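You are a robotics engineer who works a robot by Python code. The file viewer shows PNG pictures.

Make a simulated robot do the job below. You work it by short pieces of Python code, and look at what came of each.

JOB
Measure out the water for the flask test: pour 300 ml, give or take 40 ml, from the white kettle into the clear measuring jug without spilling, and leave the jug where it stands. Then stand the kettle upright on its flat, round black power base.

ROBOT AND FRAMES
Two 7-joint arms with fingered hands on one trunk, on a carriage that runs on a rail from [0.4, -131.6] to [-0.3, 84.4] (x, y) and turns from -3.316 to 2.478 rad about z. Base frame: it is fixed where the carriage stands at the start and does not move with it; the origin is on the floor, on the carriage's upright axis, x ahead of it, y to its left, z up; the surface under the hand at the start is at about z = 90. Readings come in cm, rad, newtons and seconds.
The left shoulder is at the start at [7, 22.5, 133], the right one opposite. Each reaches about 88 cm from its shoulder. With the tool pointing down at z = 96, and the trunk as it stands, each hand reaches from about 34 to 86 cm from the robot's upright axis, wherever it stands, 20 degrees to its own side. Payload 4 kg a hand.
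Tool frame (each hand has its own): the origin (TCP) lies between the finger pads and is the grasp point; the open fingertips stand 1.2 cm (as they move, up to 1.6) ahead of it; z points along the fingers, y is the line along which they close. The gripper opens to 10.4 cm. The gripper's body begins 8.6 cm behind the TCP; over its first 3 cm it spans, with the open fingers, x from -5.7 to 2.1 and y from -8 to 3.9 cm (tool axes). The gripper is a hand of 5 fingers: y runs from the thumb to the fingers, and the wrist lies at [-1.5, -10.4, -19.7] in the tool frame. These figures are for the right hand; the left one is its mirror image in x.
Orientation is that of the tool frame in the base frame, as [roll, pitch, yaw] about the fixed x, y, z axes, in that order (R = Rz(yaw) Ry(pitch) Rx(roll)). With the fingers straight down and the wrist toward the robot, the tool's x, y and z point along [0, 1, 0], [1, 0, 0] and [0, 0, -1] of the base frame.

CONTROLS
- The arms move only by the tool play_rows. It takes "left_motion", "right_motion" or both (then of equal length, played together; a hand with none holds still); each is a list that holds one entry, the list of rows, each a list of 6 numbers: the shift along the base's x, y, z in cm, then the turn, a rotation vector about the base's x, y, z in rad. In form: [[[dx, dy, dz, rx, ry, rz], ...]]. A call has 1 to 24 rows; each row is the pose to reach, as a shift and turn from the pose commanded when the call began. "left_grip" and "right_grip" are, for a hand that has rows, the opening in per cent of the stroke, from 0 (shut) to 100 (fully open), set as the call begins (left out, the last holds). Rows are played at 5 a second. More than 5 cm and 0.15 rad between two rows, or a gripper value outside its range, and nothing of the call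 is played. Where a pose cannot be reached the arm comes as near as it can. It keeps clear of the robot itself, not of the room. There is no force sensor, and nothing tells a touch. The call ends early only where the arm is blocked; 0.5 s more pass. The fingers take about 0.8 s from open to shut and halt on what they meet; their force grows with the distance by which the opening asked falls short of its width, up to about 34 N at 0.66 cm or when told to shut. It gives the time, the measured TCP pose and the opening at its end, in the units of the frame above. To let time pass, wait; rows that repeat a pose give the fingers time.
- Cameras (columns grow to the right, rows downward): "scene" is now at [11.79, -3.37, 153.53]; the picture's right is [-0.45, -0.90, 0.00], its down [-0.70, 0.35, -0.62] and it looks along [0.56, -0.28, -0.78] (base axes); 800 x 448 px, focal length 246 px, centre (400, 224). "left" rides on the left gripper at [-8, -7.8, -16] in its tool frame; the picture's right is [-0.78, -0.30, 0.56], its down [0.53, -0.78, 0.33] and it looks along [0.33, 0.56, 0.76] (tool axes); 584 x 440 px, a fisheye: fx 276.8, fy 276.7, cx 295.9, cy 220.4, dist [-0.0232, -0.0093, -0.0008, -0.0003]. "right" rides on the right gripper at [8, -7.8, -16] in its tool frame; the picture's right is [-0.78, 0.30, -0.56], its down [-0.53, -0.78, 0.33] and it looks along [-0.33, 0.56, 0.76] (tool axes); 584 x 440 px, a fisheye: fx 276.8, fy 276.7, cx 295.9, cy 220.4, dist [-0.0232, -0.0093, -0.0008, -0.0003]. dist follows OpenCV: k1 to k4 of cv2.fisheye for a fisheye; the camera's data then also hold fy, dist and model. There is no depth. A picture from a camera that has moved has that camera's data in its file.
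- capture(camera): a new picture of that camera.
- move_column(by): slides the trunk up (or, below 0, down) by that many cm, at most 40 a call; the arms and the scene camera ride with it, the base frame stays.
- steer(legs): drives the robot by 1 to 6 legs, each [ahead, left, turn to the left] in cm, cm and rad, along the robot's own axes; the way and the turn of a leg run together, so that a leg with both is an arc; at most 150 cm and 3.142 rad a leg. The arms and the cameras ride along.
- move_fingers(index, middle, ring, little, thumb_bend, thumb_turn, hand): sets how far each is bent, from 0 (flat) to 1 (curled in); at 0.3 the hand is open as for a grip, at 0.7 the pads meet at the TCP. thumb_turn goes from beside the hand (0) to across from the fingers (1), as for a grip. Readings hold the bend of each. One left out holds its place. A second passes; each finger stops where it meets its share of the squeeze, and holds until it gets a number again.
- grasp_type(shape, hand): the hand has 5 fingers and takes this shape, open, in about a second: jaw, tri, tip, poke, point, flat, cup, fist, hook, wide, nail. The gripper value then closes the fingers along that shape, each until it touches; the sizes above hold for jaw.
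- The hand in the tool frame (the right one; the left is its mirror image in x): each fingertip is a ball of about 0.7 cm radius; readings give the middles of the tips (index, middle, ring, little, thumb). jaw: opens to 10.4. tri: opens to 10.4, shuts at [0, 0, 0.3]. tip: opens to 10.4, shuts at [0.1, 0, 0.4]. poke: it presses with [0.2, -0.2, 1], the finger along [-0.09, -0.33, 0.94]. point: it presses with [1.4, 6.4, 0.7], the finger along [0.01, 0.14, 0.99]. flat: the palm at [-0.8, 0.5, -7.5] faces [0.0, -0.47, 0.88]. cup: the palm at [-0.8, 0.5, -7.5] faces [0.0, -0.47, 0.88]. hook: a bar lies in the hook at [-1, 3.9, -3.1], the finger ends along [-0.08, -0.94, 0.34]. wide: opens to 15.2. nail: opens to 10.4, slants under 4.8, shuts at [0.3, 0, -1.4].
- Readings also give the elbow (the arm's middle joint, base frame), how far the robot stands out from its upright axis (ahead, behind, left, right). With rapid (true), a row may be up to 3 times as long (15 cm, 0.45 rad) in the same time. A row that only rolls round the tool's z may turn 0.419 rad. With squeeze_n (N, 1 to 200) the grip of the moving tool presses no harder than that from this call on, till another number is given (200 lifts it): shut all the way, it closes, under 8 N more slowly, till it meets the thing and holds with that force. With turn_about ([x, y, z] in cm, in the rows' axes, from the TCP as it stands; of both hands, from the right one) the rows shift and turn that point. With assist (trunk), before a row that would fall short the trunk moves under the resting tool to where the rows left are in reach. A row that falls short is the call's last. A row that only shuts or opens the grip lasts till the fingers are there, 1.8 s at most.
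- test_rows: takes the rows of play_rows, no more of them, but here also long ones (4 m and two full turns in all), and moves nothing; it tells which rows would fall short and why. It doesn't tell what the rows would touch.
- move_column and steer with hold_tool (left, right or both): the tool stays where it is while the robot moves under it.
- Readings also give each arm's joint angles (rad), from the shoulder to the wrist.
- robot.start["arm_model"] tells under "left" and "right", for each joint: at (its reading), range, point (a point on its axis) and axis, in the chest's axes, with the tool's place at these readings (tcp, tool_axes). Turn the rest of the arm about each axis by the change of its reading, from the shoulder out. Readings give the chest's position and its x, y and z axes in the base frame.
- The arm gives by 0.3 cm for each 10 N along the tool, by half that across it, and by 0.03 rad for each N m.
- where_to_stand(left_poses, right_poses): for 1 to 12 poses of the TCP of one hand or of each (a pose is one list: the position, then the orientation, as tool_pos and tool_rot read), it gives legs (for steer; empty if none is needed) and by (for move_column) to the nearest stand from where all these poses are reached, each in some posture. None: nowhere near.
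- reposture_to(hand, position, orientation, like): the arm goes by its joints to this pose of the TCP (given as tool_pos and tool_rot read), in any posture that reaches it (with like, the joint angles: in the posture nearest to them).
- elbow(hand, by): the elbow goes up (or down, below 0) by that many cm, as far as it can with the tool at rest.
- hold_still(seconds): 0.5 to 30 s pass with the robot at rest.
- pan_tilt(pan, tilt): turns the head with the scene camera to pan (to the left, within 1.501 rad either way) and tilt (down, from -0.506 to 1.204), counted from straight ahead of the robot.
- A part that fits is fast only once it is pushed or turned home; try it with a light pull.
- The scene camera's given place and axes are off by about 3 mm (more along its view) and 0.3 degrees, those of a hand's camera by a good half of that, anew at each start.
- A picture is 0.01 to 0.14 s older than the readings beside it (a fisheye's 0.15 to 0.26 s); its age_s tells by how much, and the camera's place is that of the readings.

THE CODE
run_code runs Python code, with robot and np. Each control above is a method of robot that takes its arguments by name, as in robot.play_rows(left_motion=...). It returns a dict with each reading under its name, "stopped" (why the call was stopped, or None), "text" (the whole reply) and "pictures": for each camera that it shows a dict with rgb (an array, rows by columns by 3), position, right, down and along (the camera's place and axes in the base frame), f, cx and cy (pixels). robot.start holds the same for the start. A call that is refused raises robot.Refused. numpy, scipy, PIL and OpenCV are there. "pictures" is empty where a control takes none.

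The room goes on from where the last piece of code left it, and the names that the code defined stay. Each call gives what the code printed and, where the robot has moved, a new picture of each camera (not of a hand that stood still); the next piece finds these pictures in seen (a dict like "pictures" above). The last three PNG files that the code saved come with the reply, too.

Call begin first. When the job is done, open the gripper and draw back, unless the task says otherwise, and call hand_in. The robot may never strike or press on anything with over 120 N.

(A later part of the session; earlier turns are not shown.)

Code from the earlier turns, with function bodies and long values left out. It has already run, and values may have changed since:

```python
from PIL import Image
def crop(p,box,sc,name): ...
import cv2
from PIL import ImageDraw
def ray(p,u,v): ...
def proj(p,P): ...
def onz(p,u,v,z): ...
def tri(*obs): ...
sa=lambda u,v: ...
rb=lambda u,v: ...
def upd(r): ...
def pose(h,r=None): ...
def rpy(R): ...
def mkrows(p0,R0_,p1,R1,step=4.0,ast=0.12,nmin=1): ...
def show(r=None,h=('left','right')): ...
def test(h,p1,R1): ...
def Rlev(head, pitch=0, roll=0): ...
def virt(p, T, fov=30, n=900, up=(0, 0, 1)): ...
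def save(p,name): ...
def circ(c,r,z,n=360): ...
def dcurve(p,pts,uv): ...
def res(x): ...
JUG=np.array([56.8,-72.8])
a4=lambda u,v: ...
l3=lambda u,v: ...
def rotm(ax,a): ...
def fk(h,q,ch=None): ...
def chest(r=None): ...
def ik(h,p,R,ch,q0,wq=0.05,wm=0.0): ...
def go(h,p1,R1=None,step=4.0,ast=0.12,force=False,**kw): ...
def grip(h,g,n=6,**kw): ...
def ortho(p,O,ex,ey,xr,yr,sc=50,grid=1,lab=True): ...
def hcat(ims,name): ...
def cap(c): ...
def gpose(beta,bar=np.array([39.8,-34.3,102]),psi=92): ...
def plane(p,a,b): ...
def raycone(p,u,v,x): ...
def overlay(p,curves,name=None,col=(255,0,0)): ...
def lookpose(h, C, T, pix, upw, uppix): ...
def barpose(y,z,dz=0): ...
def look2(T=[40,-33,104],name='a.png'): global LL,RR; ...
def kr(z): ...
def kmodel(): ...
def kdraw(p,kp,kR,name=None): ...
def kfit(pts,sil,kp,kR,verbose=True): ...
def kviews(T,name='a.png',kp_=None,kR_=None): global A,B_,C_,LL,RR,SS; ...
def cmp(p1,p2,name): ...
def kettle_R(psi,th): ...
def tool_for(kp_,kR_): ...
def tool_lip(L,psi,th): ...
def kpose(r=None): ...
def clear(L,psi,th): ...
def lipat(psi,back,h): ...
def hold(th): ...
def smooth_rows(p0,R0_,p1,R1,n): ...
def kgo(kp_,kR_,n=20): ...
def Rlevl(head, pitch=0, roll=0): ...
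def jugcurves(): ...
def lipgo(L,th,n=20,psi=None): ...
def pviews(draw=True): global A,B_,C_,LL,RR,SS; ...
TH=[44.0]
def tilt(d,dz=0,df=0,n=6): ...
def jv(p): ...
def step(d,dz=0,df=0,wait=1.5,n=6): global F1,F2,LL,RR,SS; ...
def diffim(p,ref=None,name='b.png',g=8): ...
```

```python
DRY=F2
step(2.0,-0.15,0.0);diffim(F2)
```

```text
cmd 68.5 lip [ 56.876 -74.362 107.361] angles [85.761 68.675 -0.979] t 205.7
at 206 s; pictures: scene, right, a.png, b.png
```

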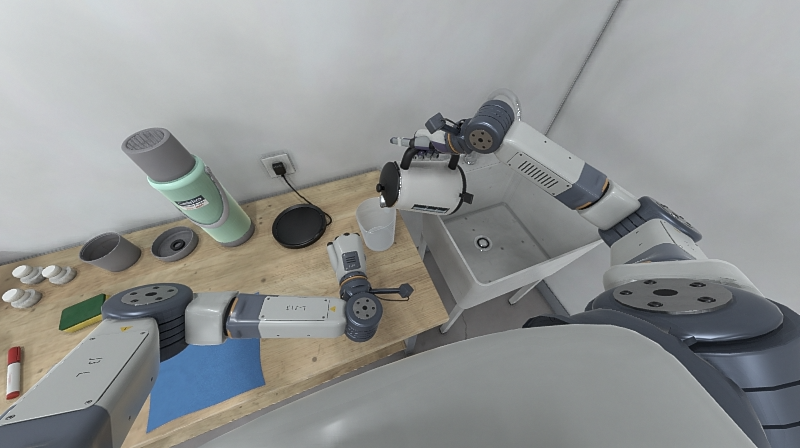

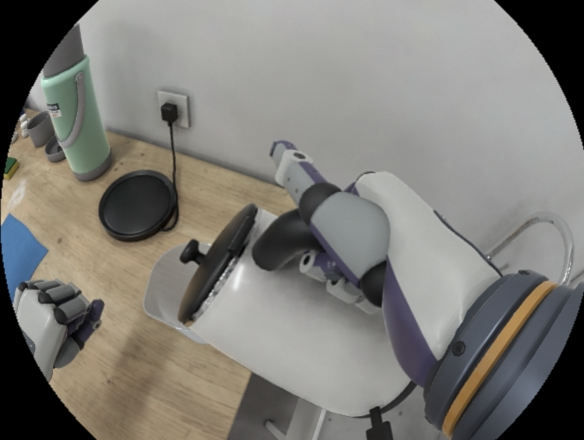

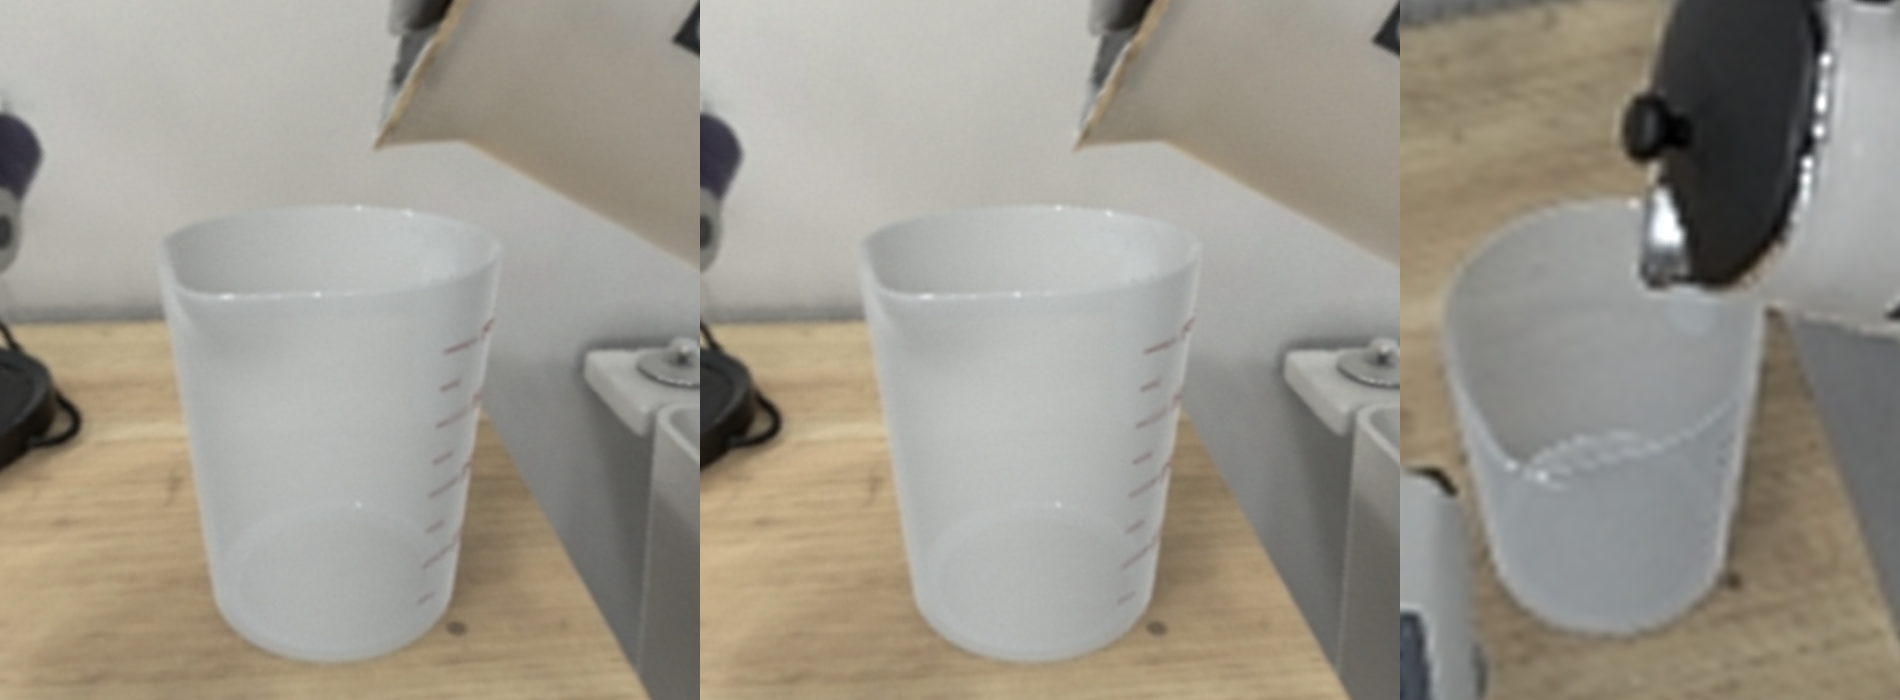

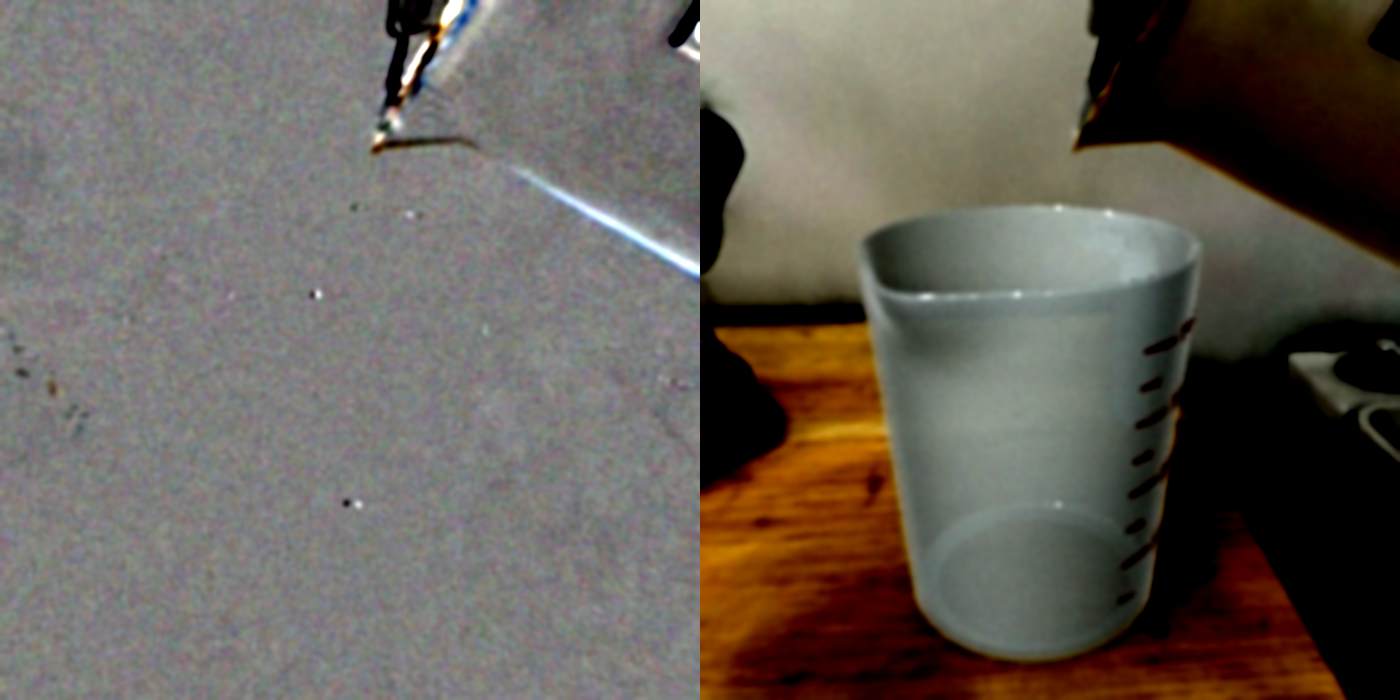

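```python
step(2.0,0,0.0);diffim(F2)
```

```text
cmd 70.5 lip [ 56.79  -74.514 107.393] angles [85.995 70.691 -1.013] t 209.4
at 210 s; pictures: scene, right, a.png, b.png
```

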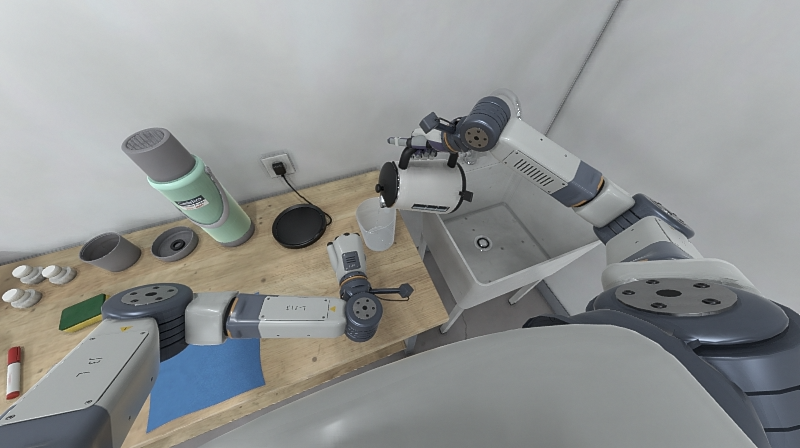

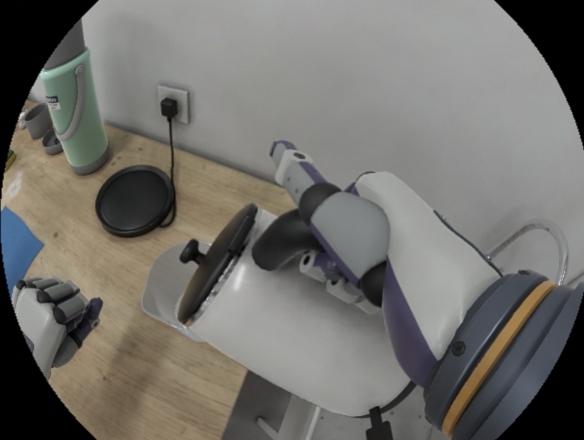

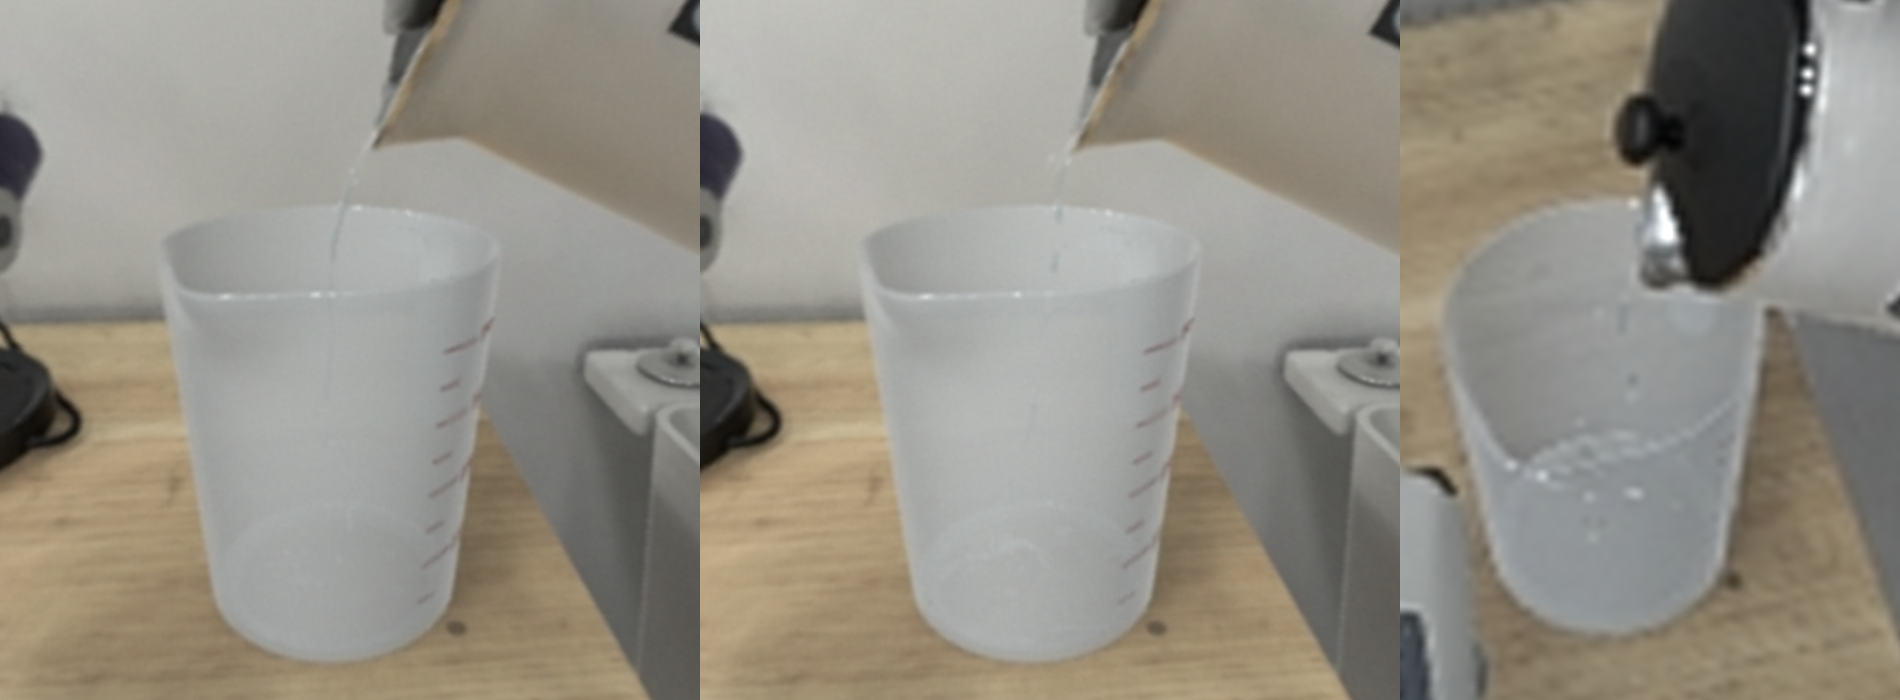

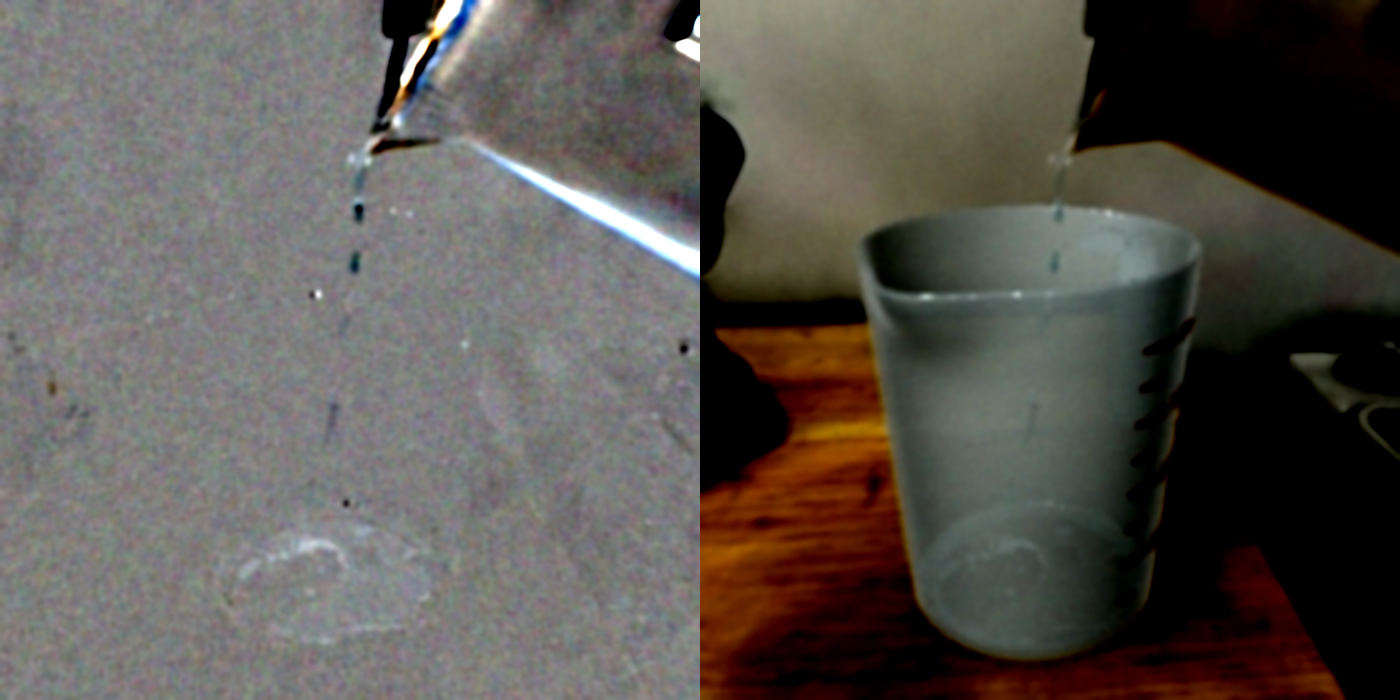

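```python
step(2.0,0,0.0,wait=4);diffim(F2)
```

```text
cmd 72.5 lip [ 56.685 -74.222 107.365] angles [86.423 72.434 -0.58 ] t 217.1
at 217 s; pictures: scene, right, a.png, b.png
```

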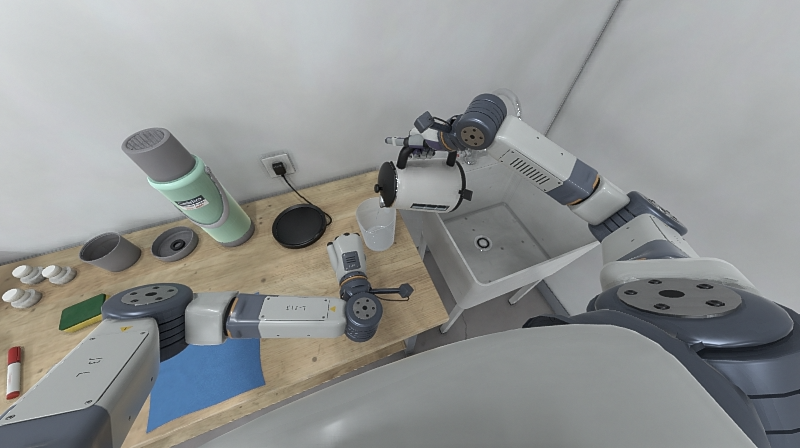

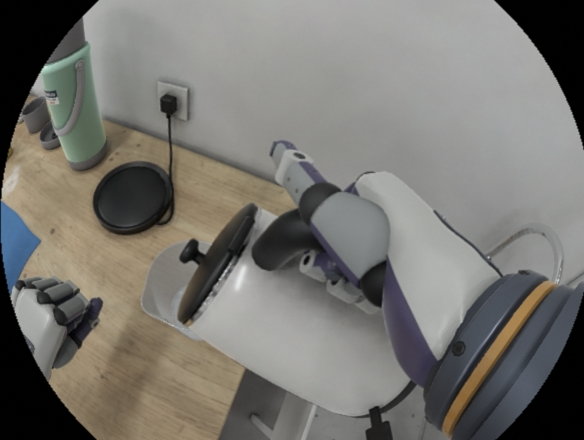

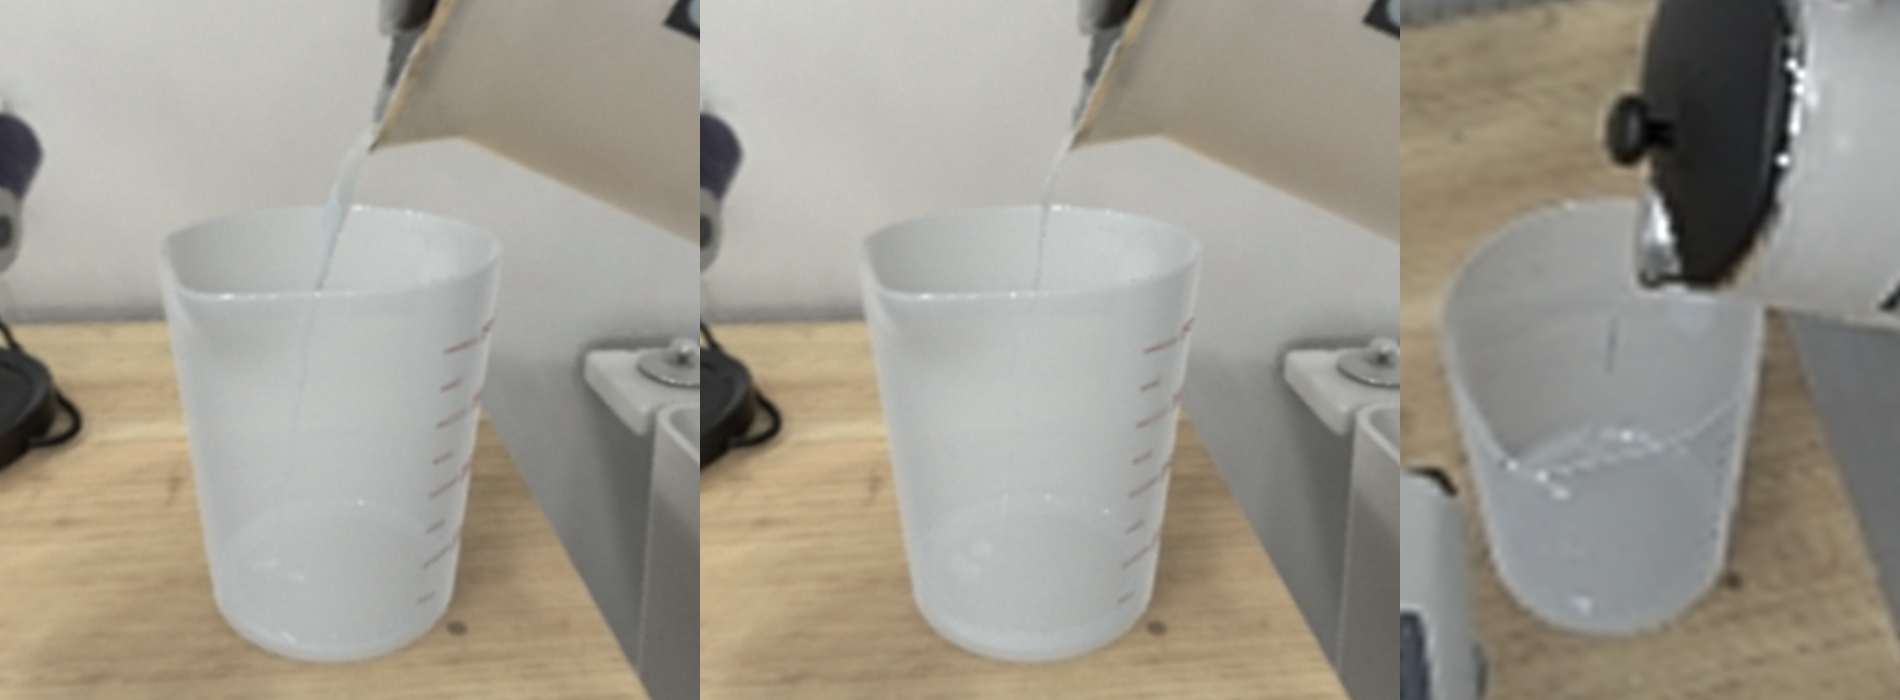

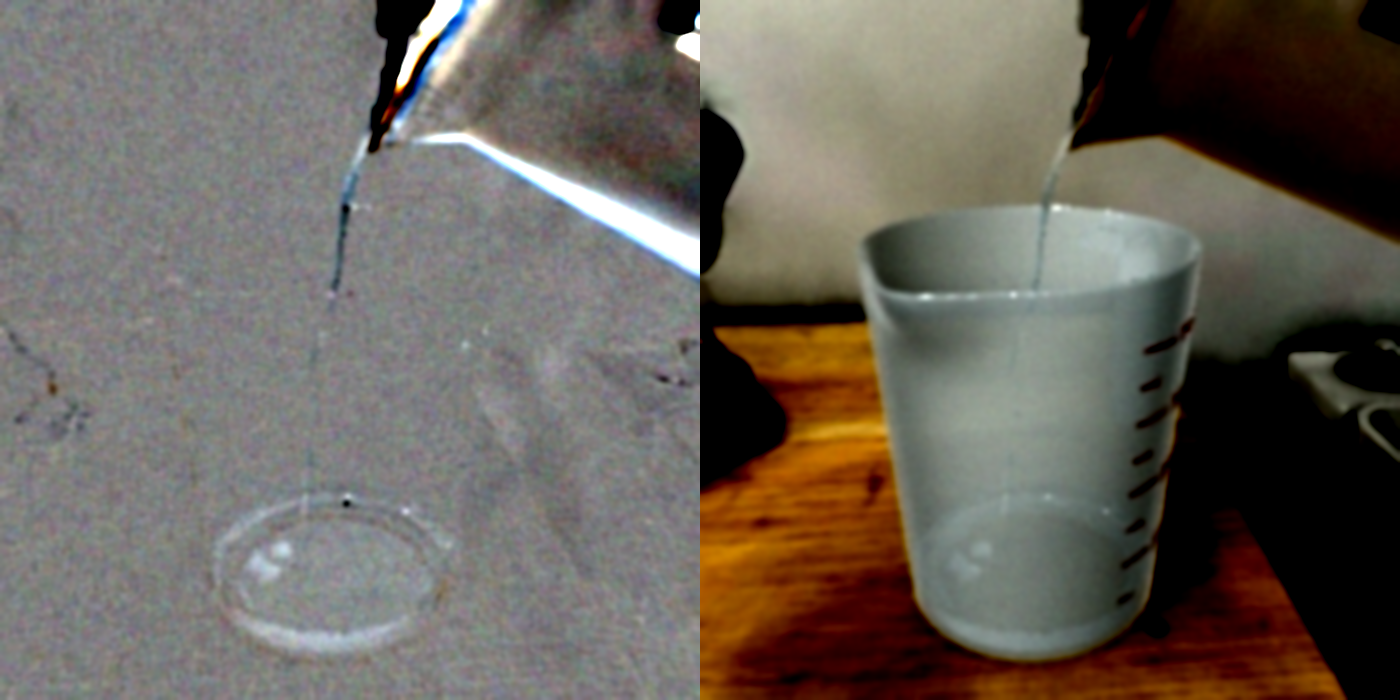

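```python
MZ={125:92.04,250:93.76,375:95.30,500:96.83,625:98.16,750:99.57,875:100.9,1000:102.2}
def jr(z): return 5.05+(z-90)*0.93/14.62
def unwrap(p,az,zs,dr=0.0):
    Az,Z=np.meshgrid(np.radians(az),zs);r_=jr(Z)+dr
    P=np.stack([JUG[0]+r_*np.cos(Az),JUG[1]+r_*np.sin(Az),Z],-1)
    uv=proj(p,P.reshape(-1,3)).reshape(*Az.shape,2).astype(np.float32)
    return cv2.remap(p['rgb'].astype(np.float32),uv[...,0],uv[...,1],cv2.INTER_CUBIC)
ZS=np.arange(98,89.5,-0.0125)
def levelim(ps,name='b.png',ref=None):
    ref=ref or DRY;ims=[]
    for az,dr in ((np.arange(125,245,0.25),-0.05),(np.arange(60,-60,-0.3),-0.2)):
        a=np.mean([unwrap(p,az,ZS,dr) for p in ps],0);b=unwrap(ref,az,ZS,dr)
        k=np.median((a/b)[:40].reshape(-1,3),0)
        for im in (np.clip((a-np.median(a.reshape(-1,3),0))*6+128,0,255),np.clip(128+cv2.GaussianBlur(a/k-b,(0,0),2)*10,0,255)):
            im=Image.fromarray(im.astype(np.uint8));d=ImageDraw.Draw(im)
            for z in range(90,99):
                v=(98-z)/0.0125;d.line([0,v,14,v],fill=(255,255,0));d.text((16,v-5),str(z),fill=(255,255,0))
            for m,z in MZ.items():
                v=(98-z)/0.0125;d.line([im.width-25,v,im.width,v],fill=(255,0,0));d.text((im.width-50,v-5),str(m),fill=(255,0,0))
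            ims.append(im)
    hcat(ims,name)
r=upd(robot.hold_still(seconds=6));Fs=[cap('left') for i in range(3)]
diffim(Fs[0],name='a.png');levelim(Fs)
```

```text
at 225 s; pictures: scene, a.png, b.png
```

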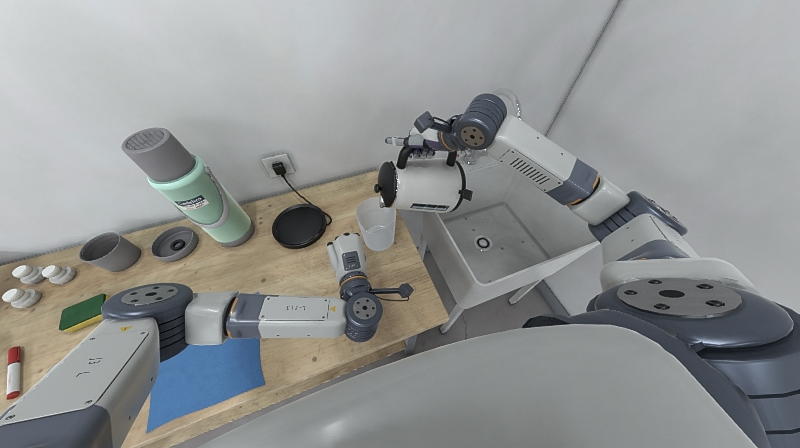

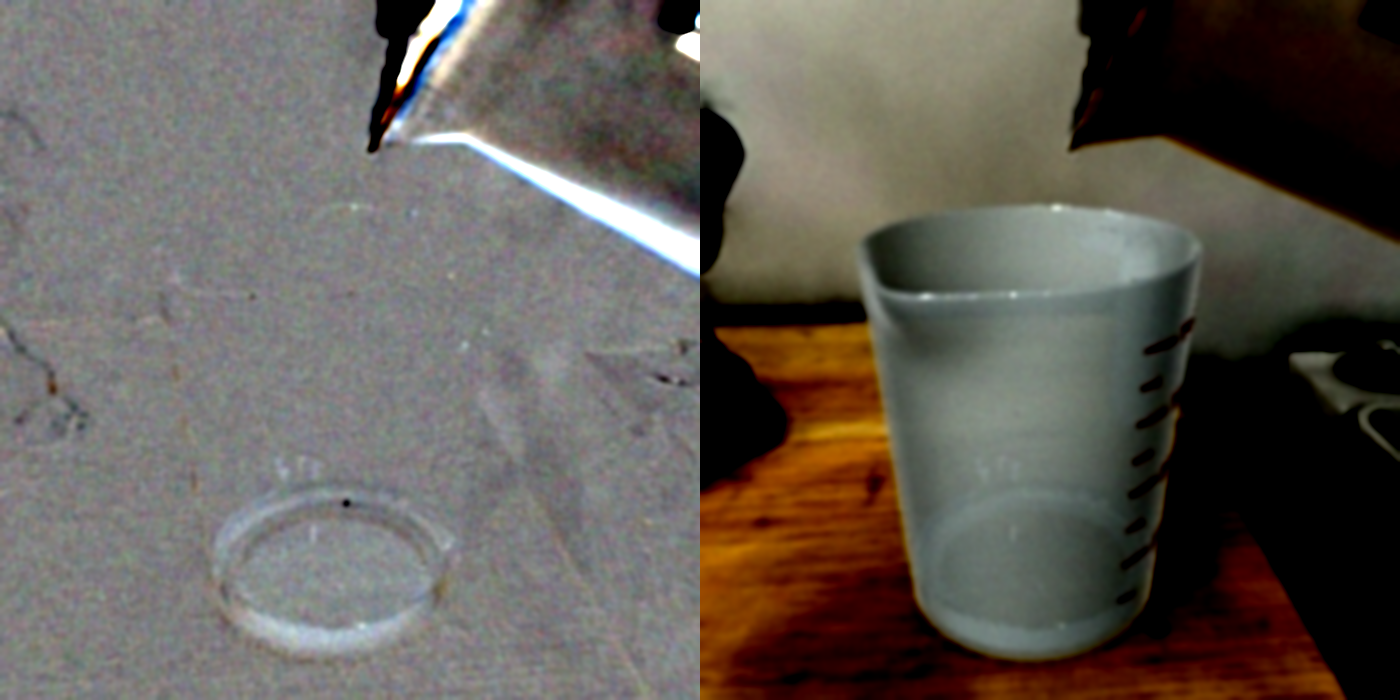

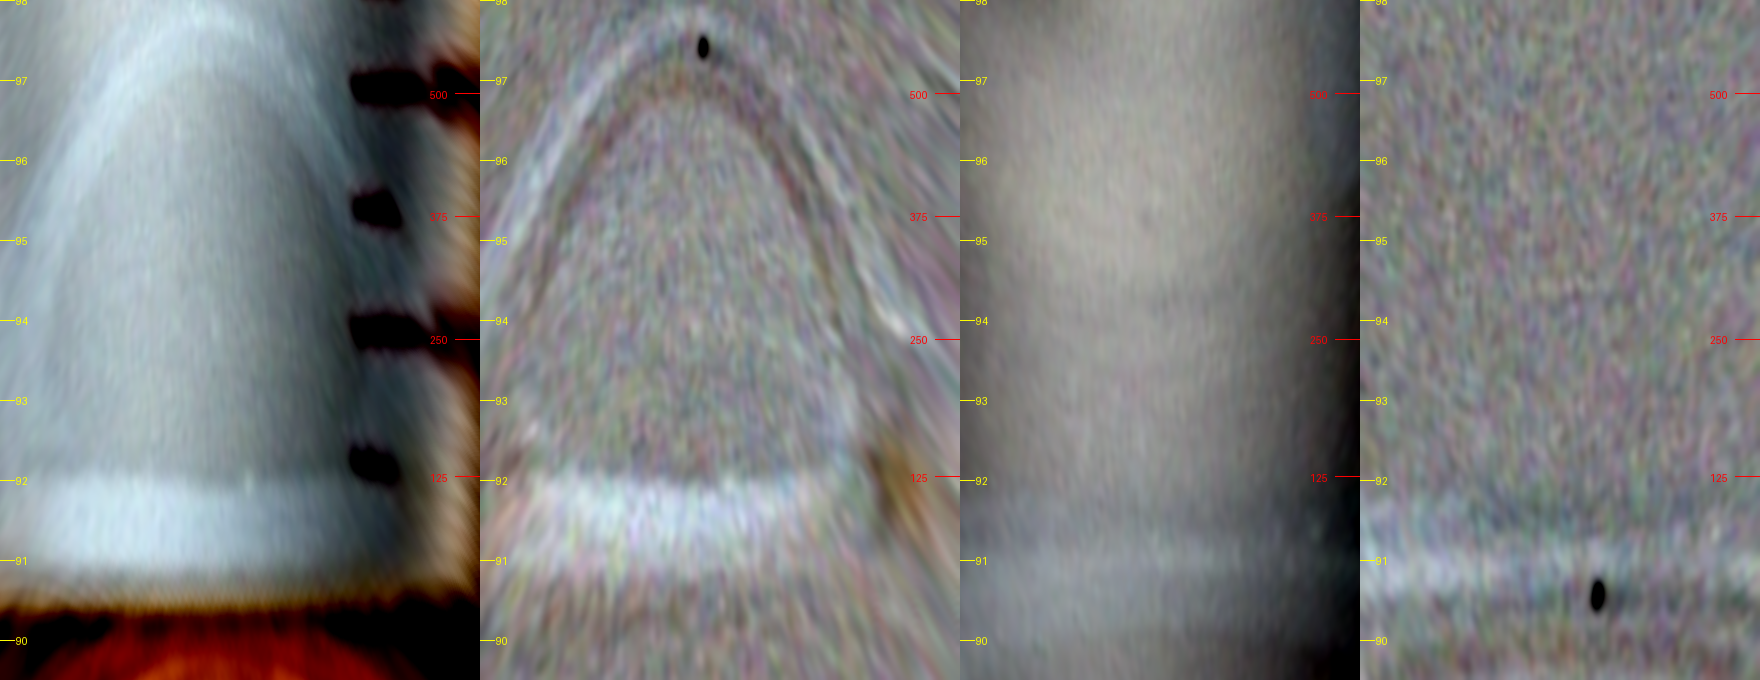

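```python
LOG=[(72.5,Fs)]
def pour(d,wait=10,df=0):
    global Fs
    step(d,0,df,wait=wait);Fs=[F2]+[cap('left') for i in range(2)];LOG.append((TH[0],Fs))
    diffim(Fs[0],name='b.png');levelim(Fs,'c.png')
pour(2.0,df=-0.2)
```

```text
cmd 74.5 lip [ 56.737 -74.577 107.405] angles [86.289 74.445 -0.722] t 239.1
at 240 s; pictures: scene, a.png, b.png, c.png
```

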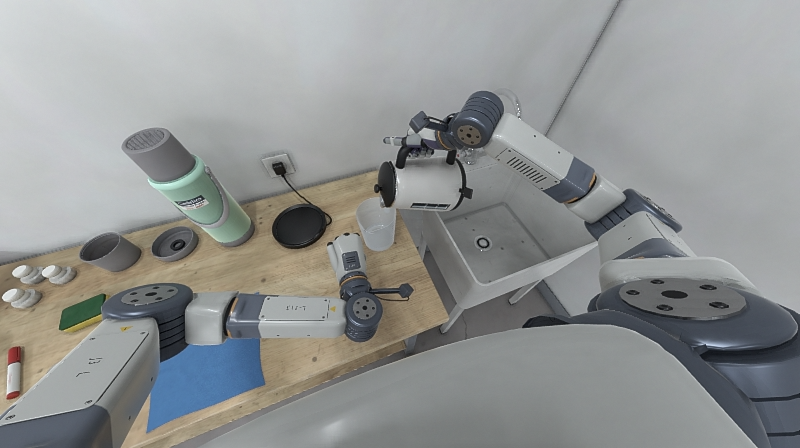

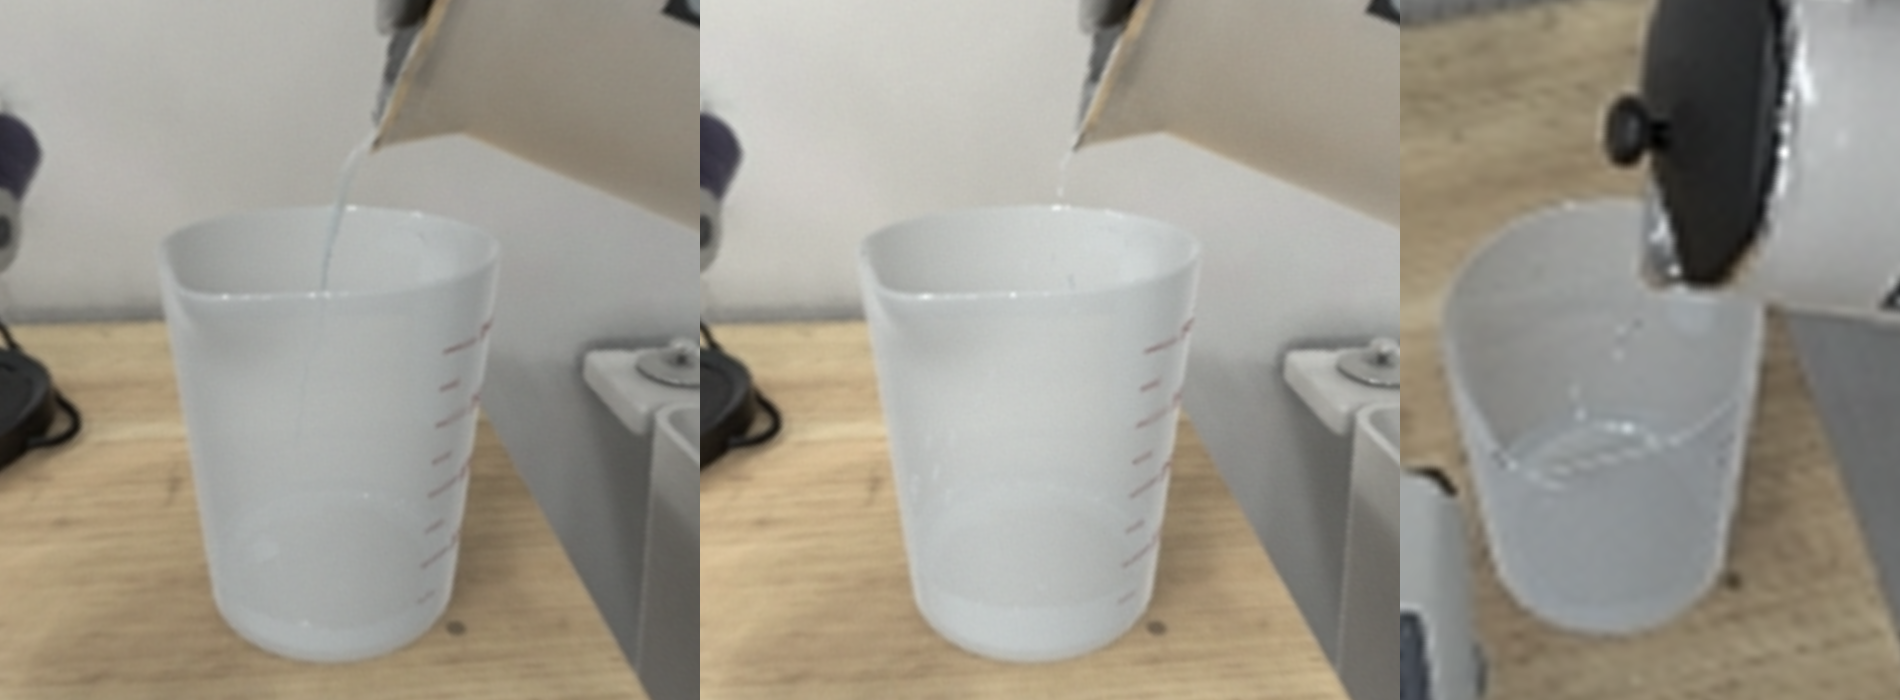

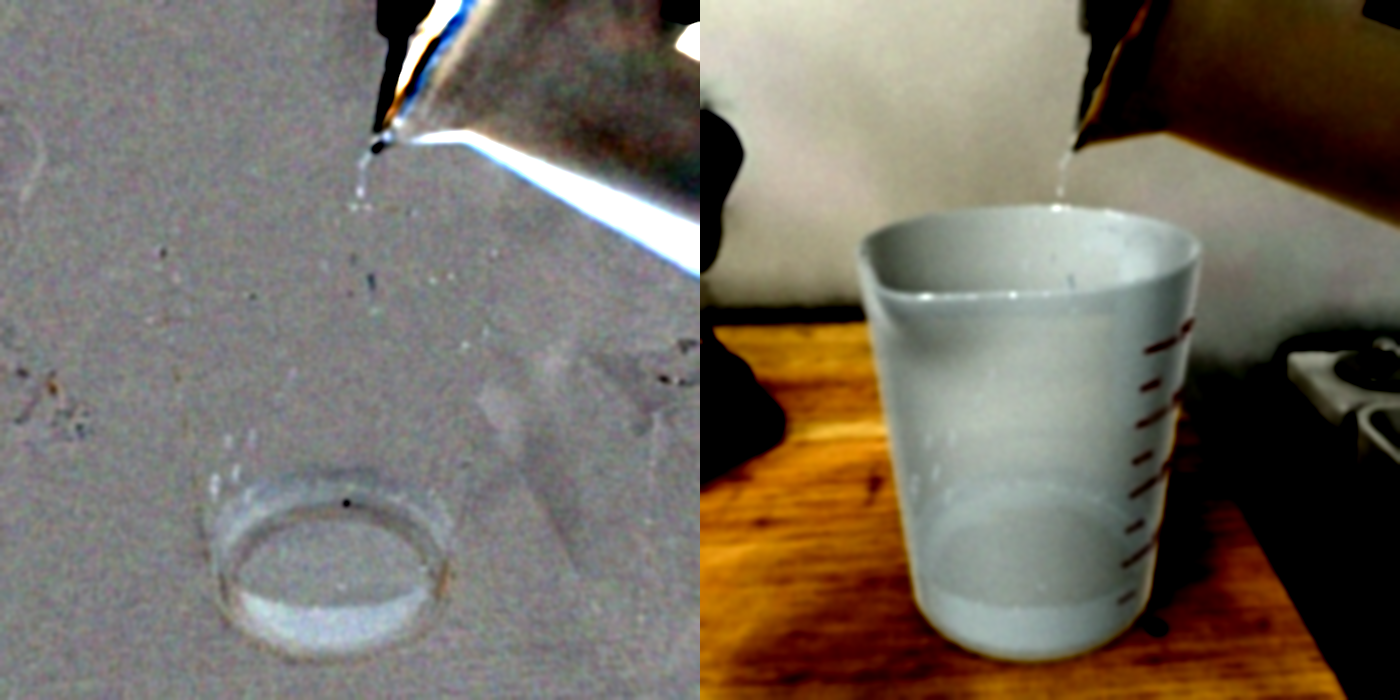

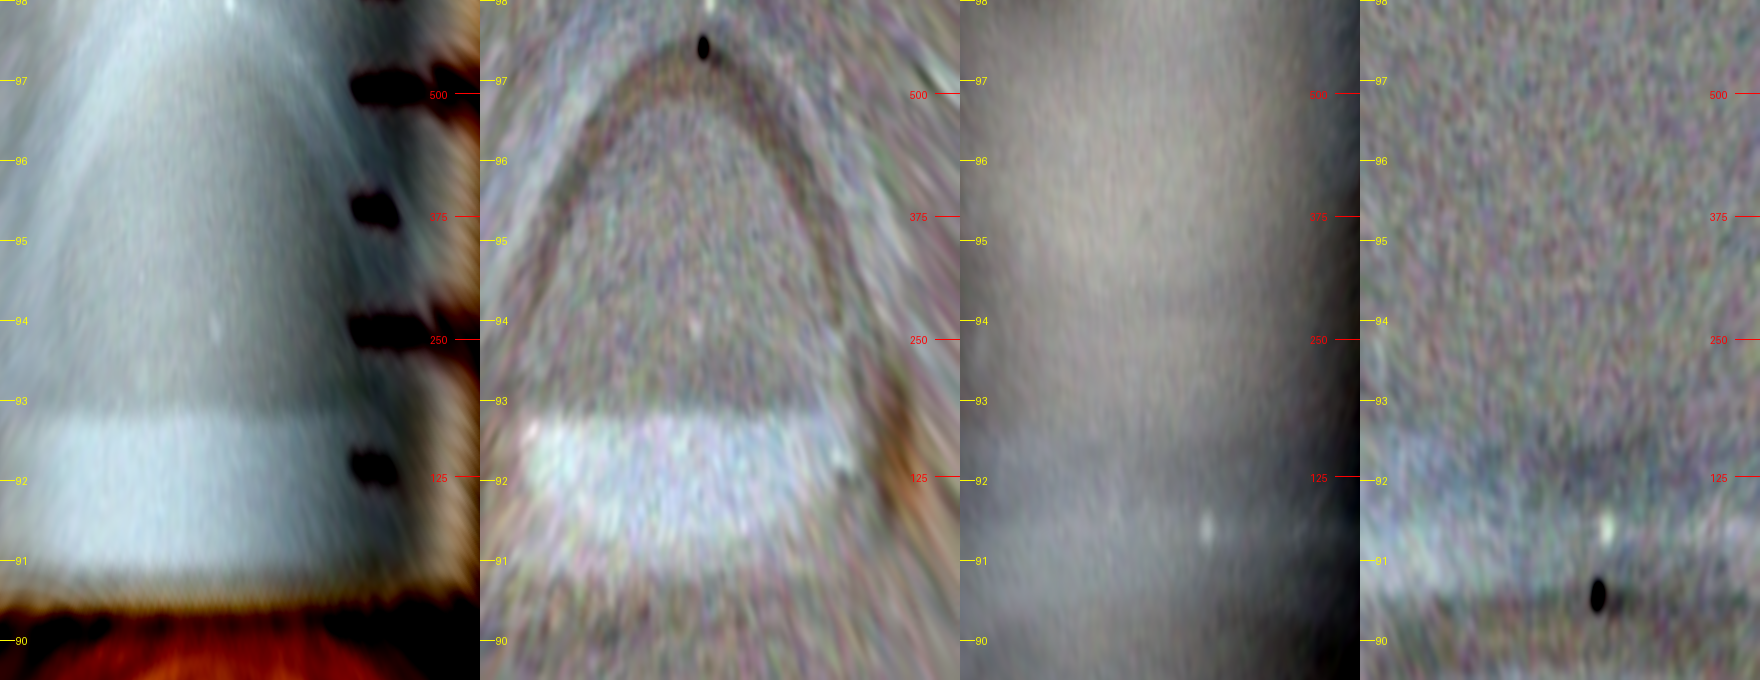

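```python
pour(2.3,wait=12)
```

```text
cmd 76.8 lip [ 56.746 -74.482 107.402] angles [86.1   76.85  -1.309] t 255.9
at 257 s; pictures: scene, right, a.png, b.png, c.png
```

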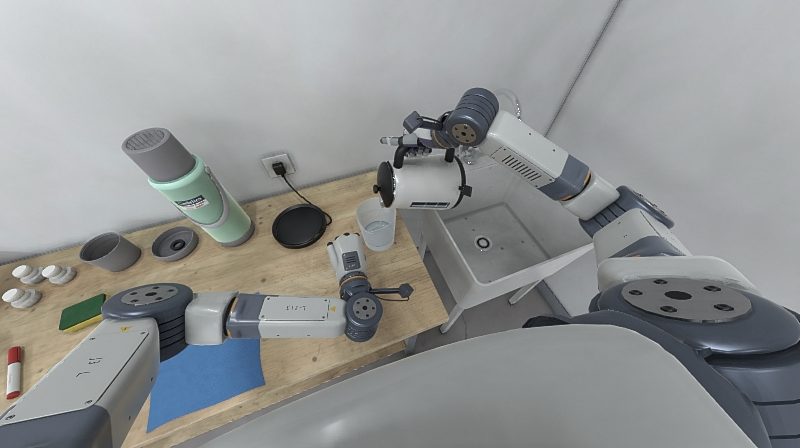

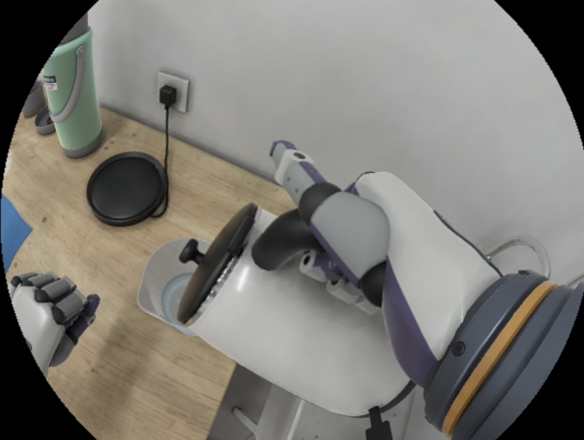

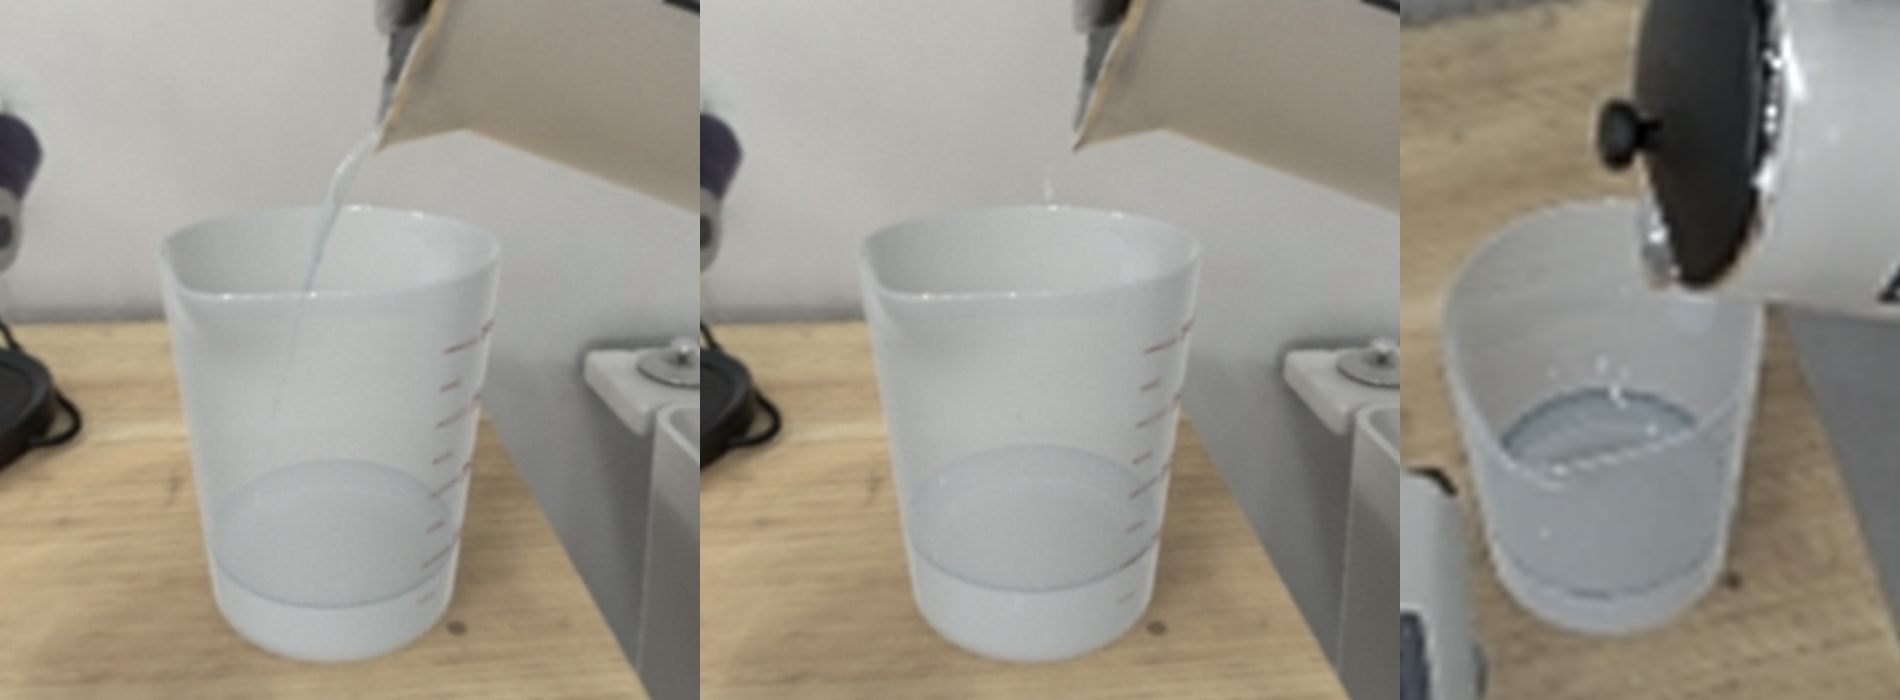

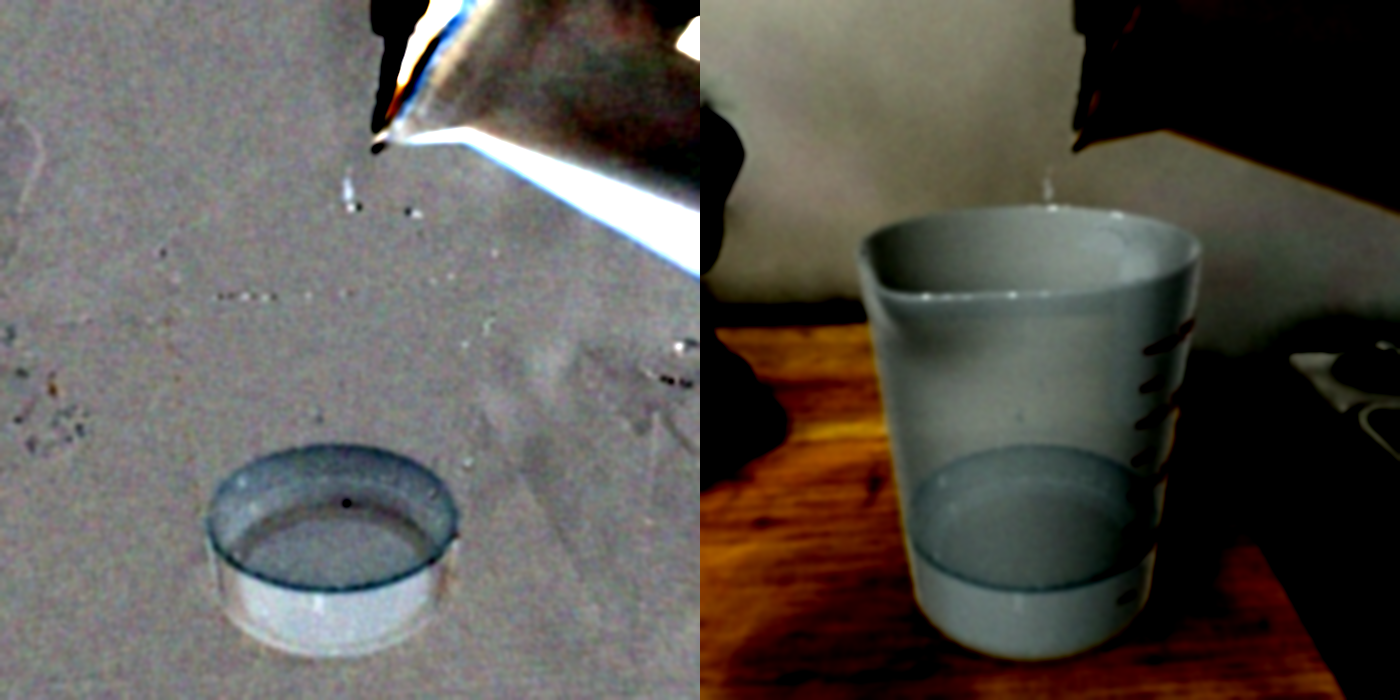

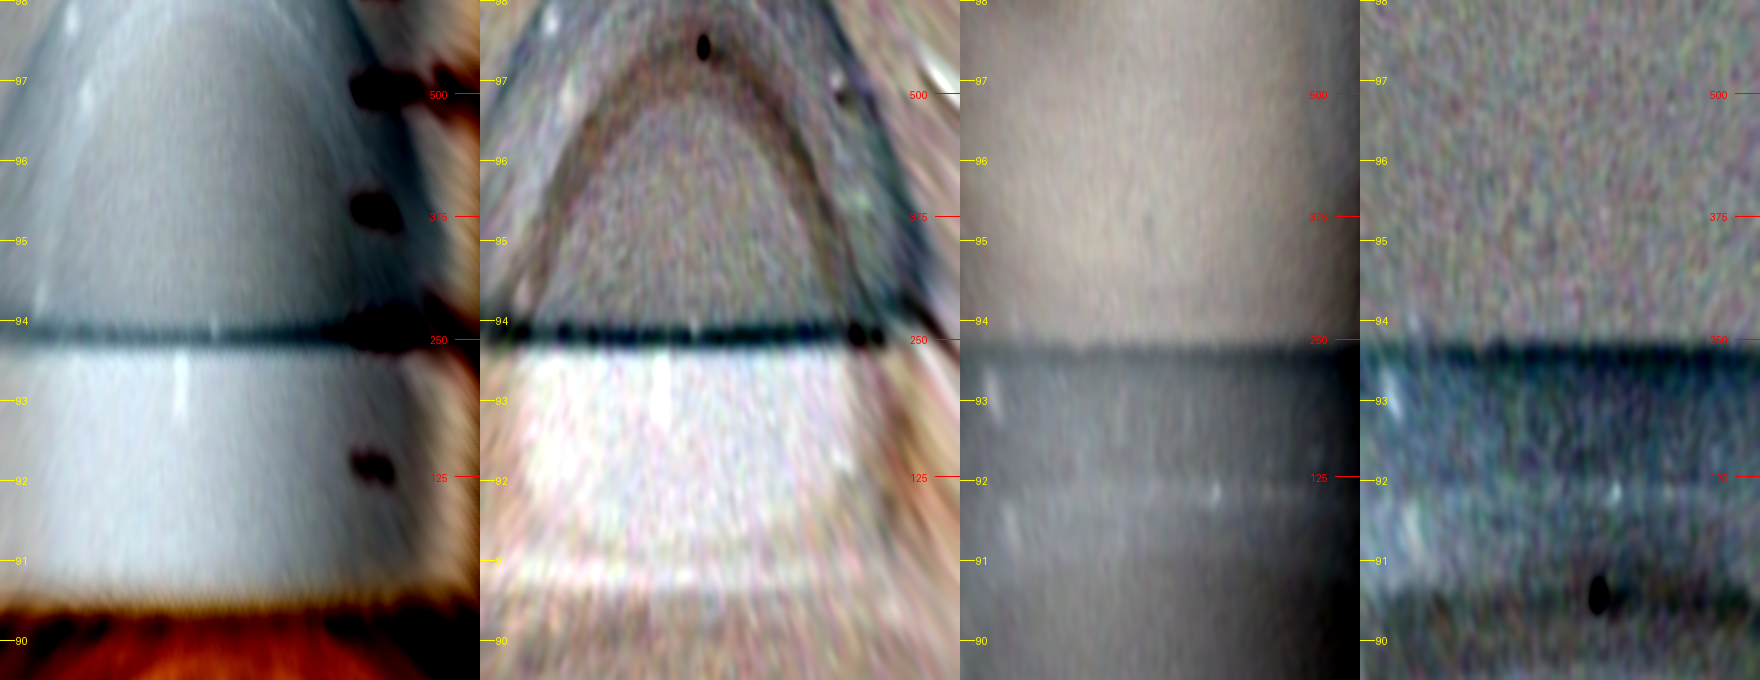

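```python
def readlevel(ps):
    o=[]
    zs=np.arange(92.5,96.5,0.02)
    for az,dr in ((np.arange(150,205,0.5),-0.05),(np.arange(-35,35,0.5),-0.2)):
        pr=np.mean([unwrap(p,az,zs,dr)[...,0].mean(1) for p in ps],0)
        from scipy.ndimage import gaussian_filter1d as gf
        o.append(zs[np.argmax(gf(pr,4,order=2))])
    z=np.mean(o)-0.03
    return np.round(o,2),round(float(np.interp(z,list(MZ.values()),list(MZ.keys()))))
print(readlevel(Fs))
pour(1.3,wait=12);print(readlevel(Fs))
```

```text
(array([93.78, 93.56]), 241)
cmd 78.1 lip [ 56.682 -74.557 107.337] angles [87.841 78.384  0.601] t 273.3
(array([94.24, 94.04]), 278)
at 275 s; pictures: scene, right, a.png, b.png, c.png
```

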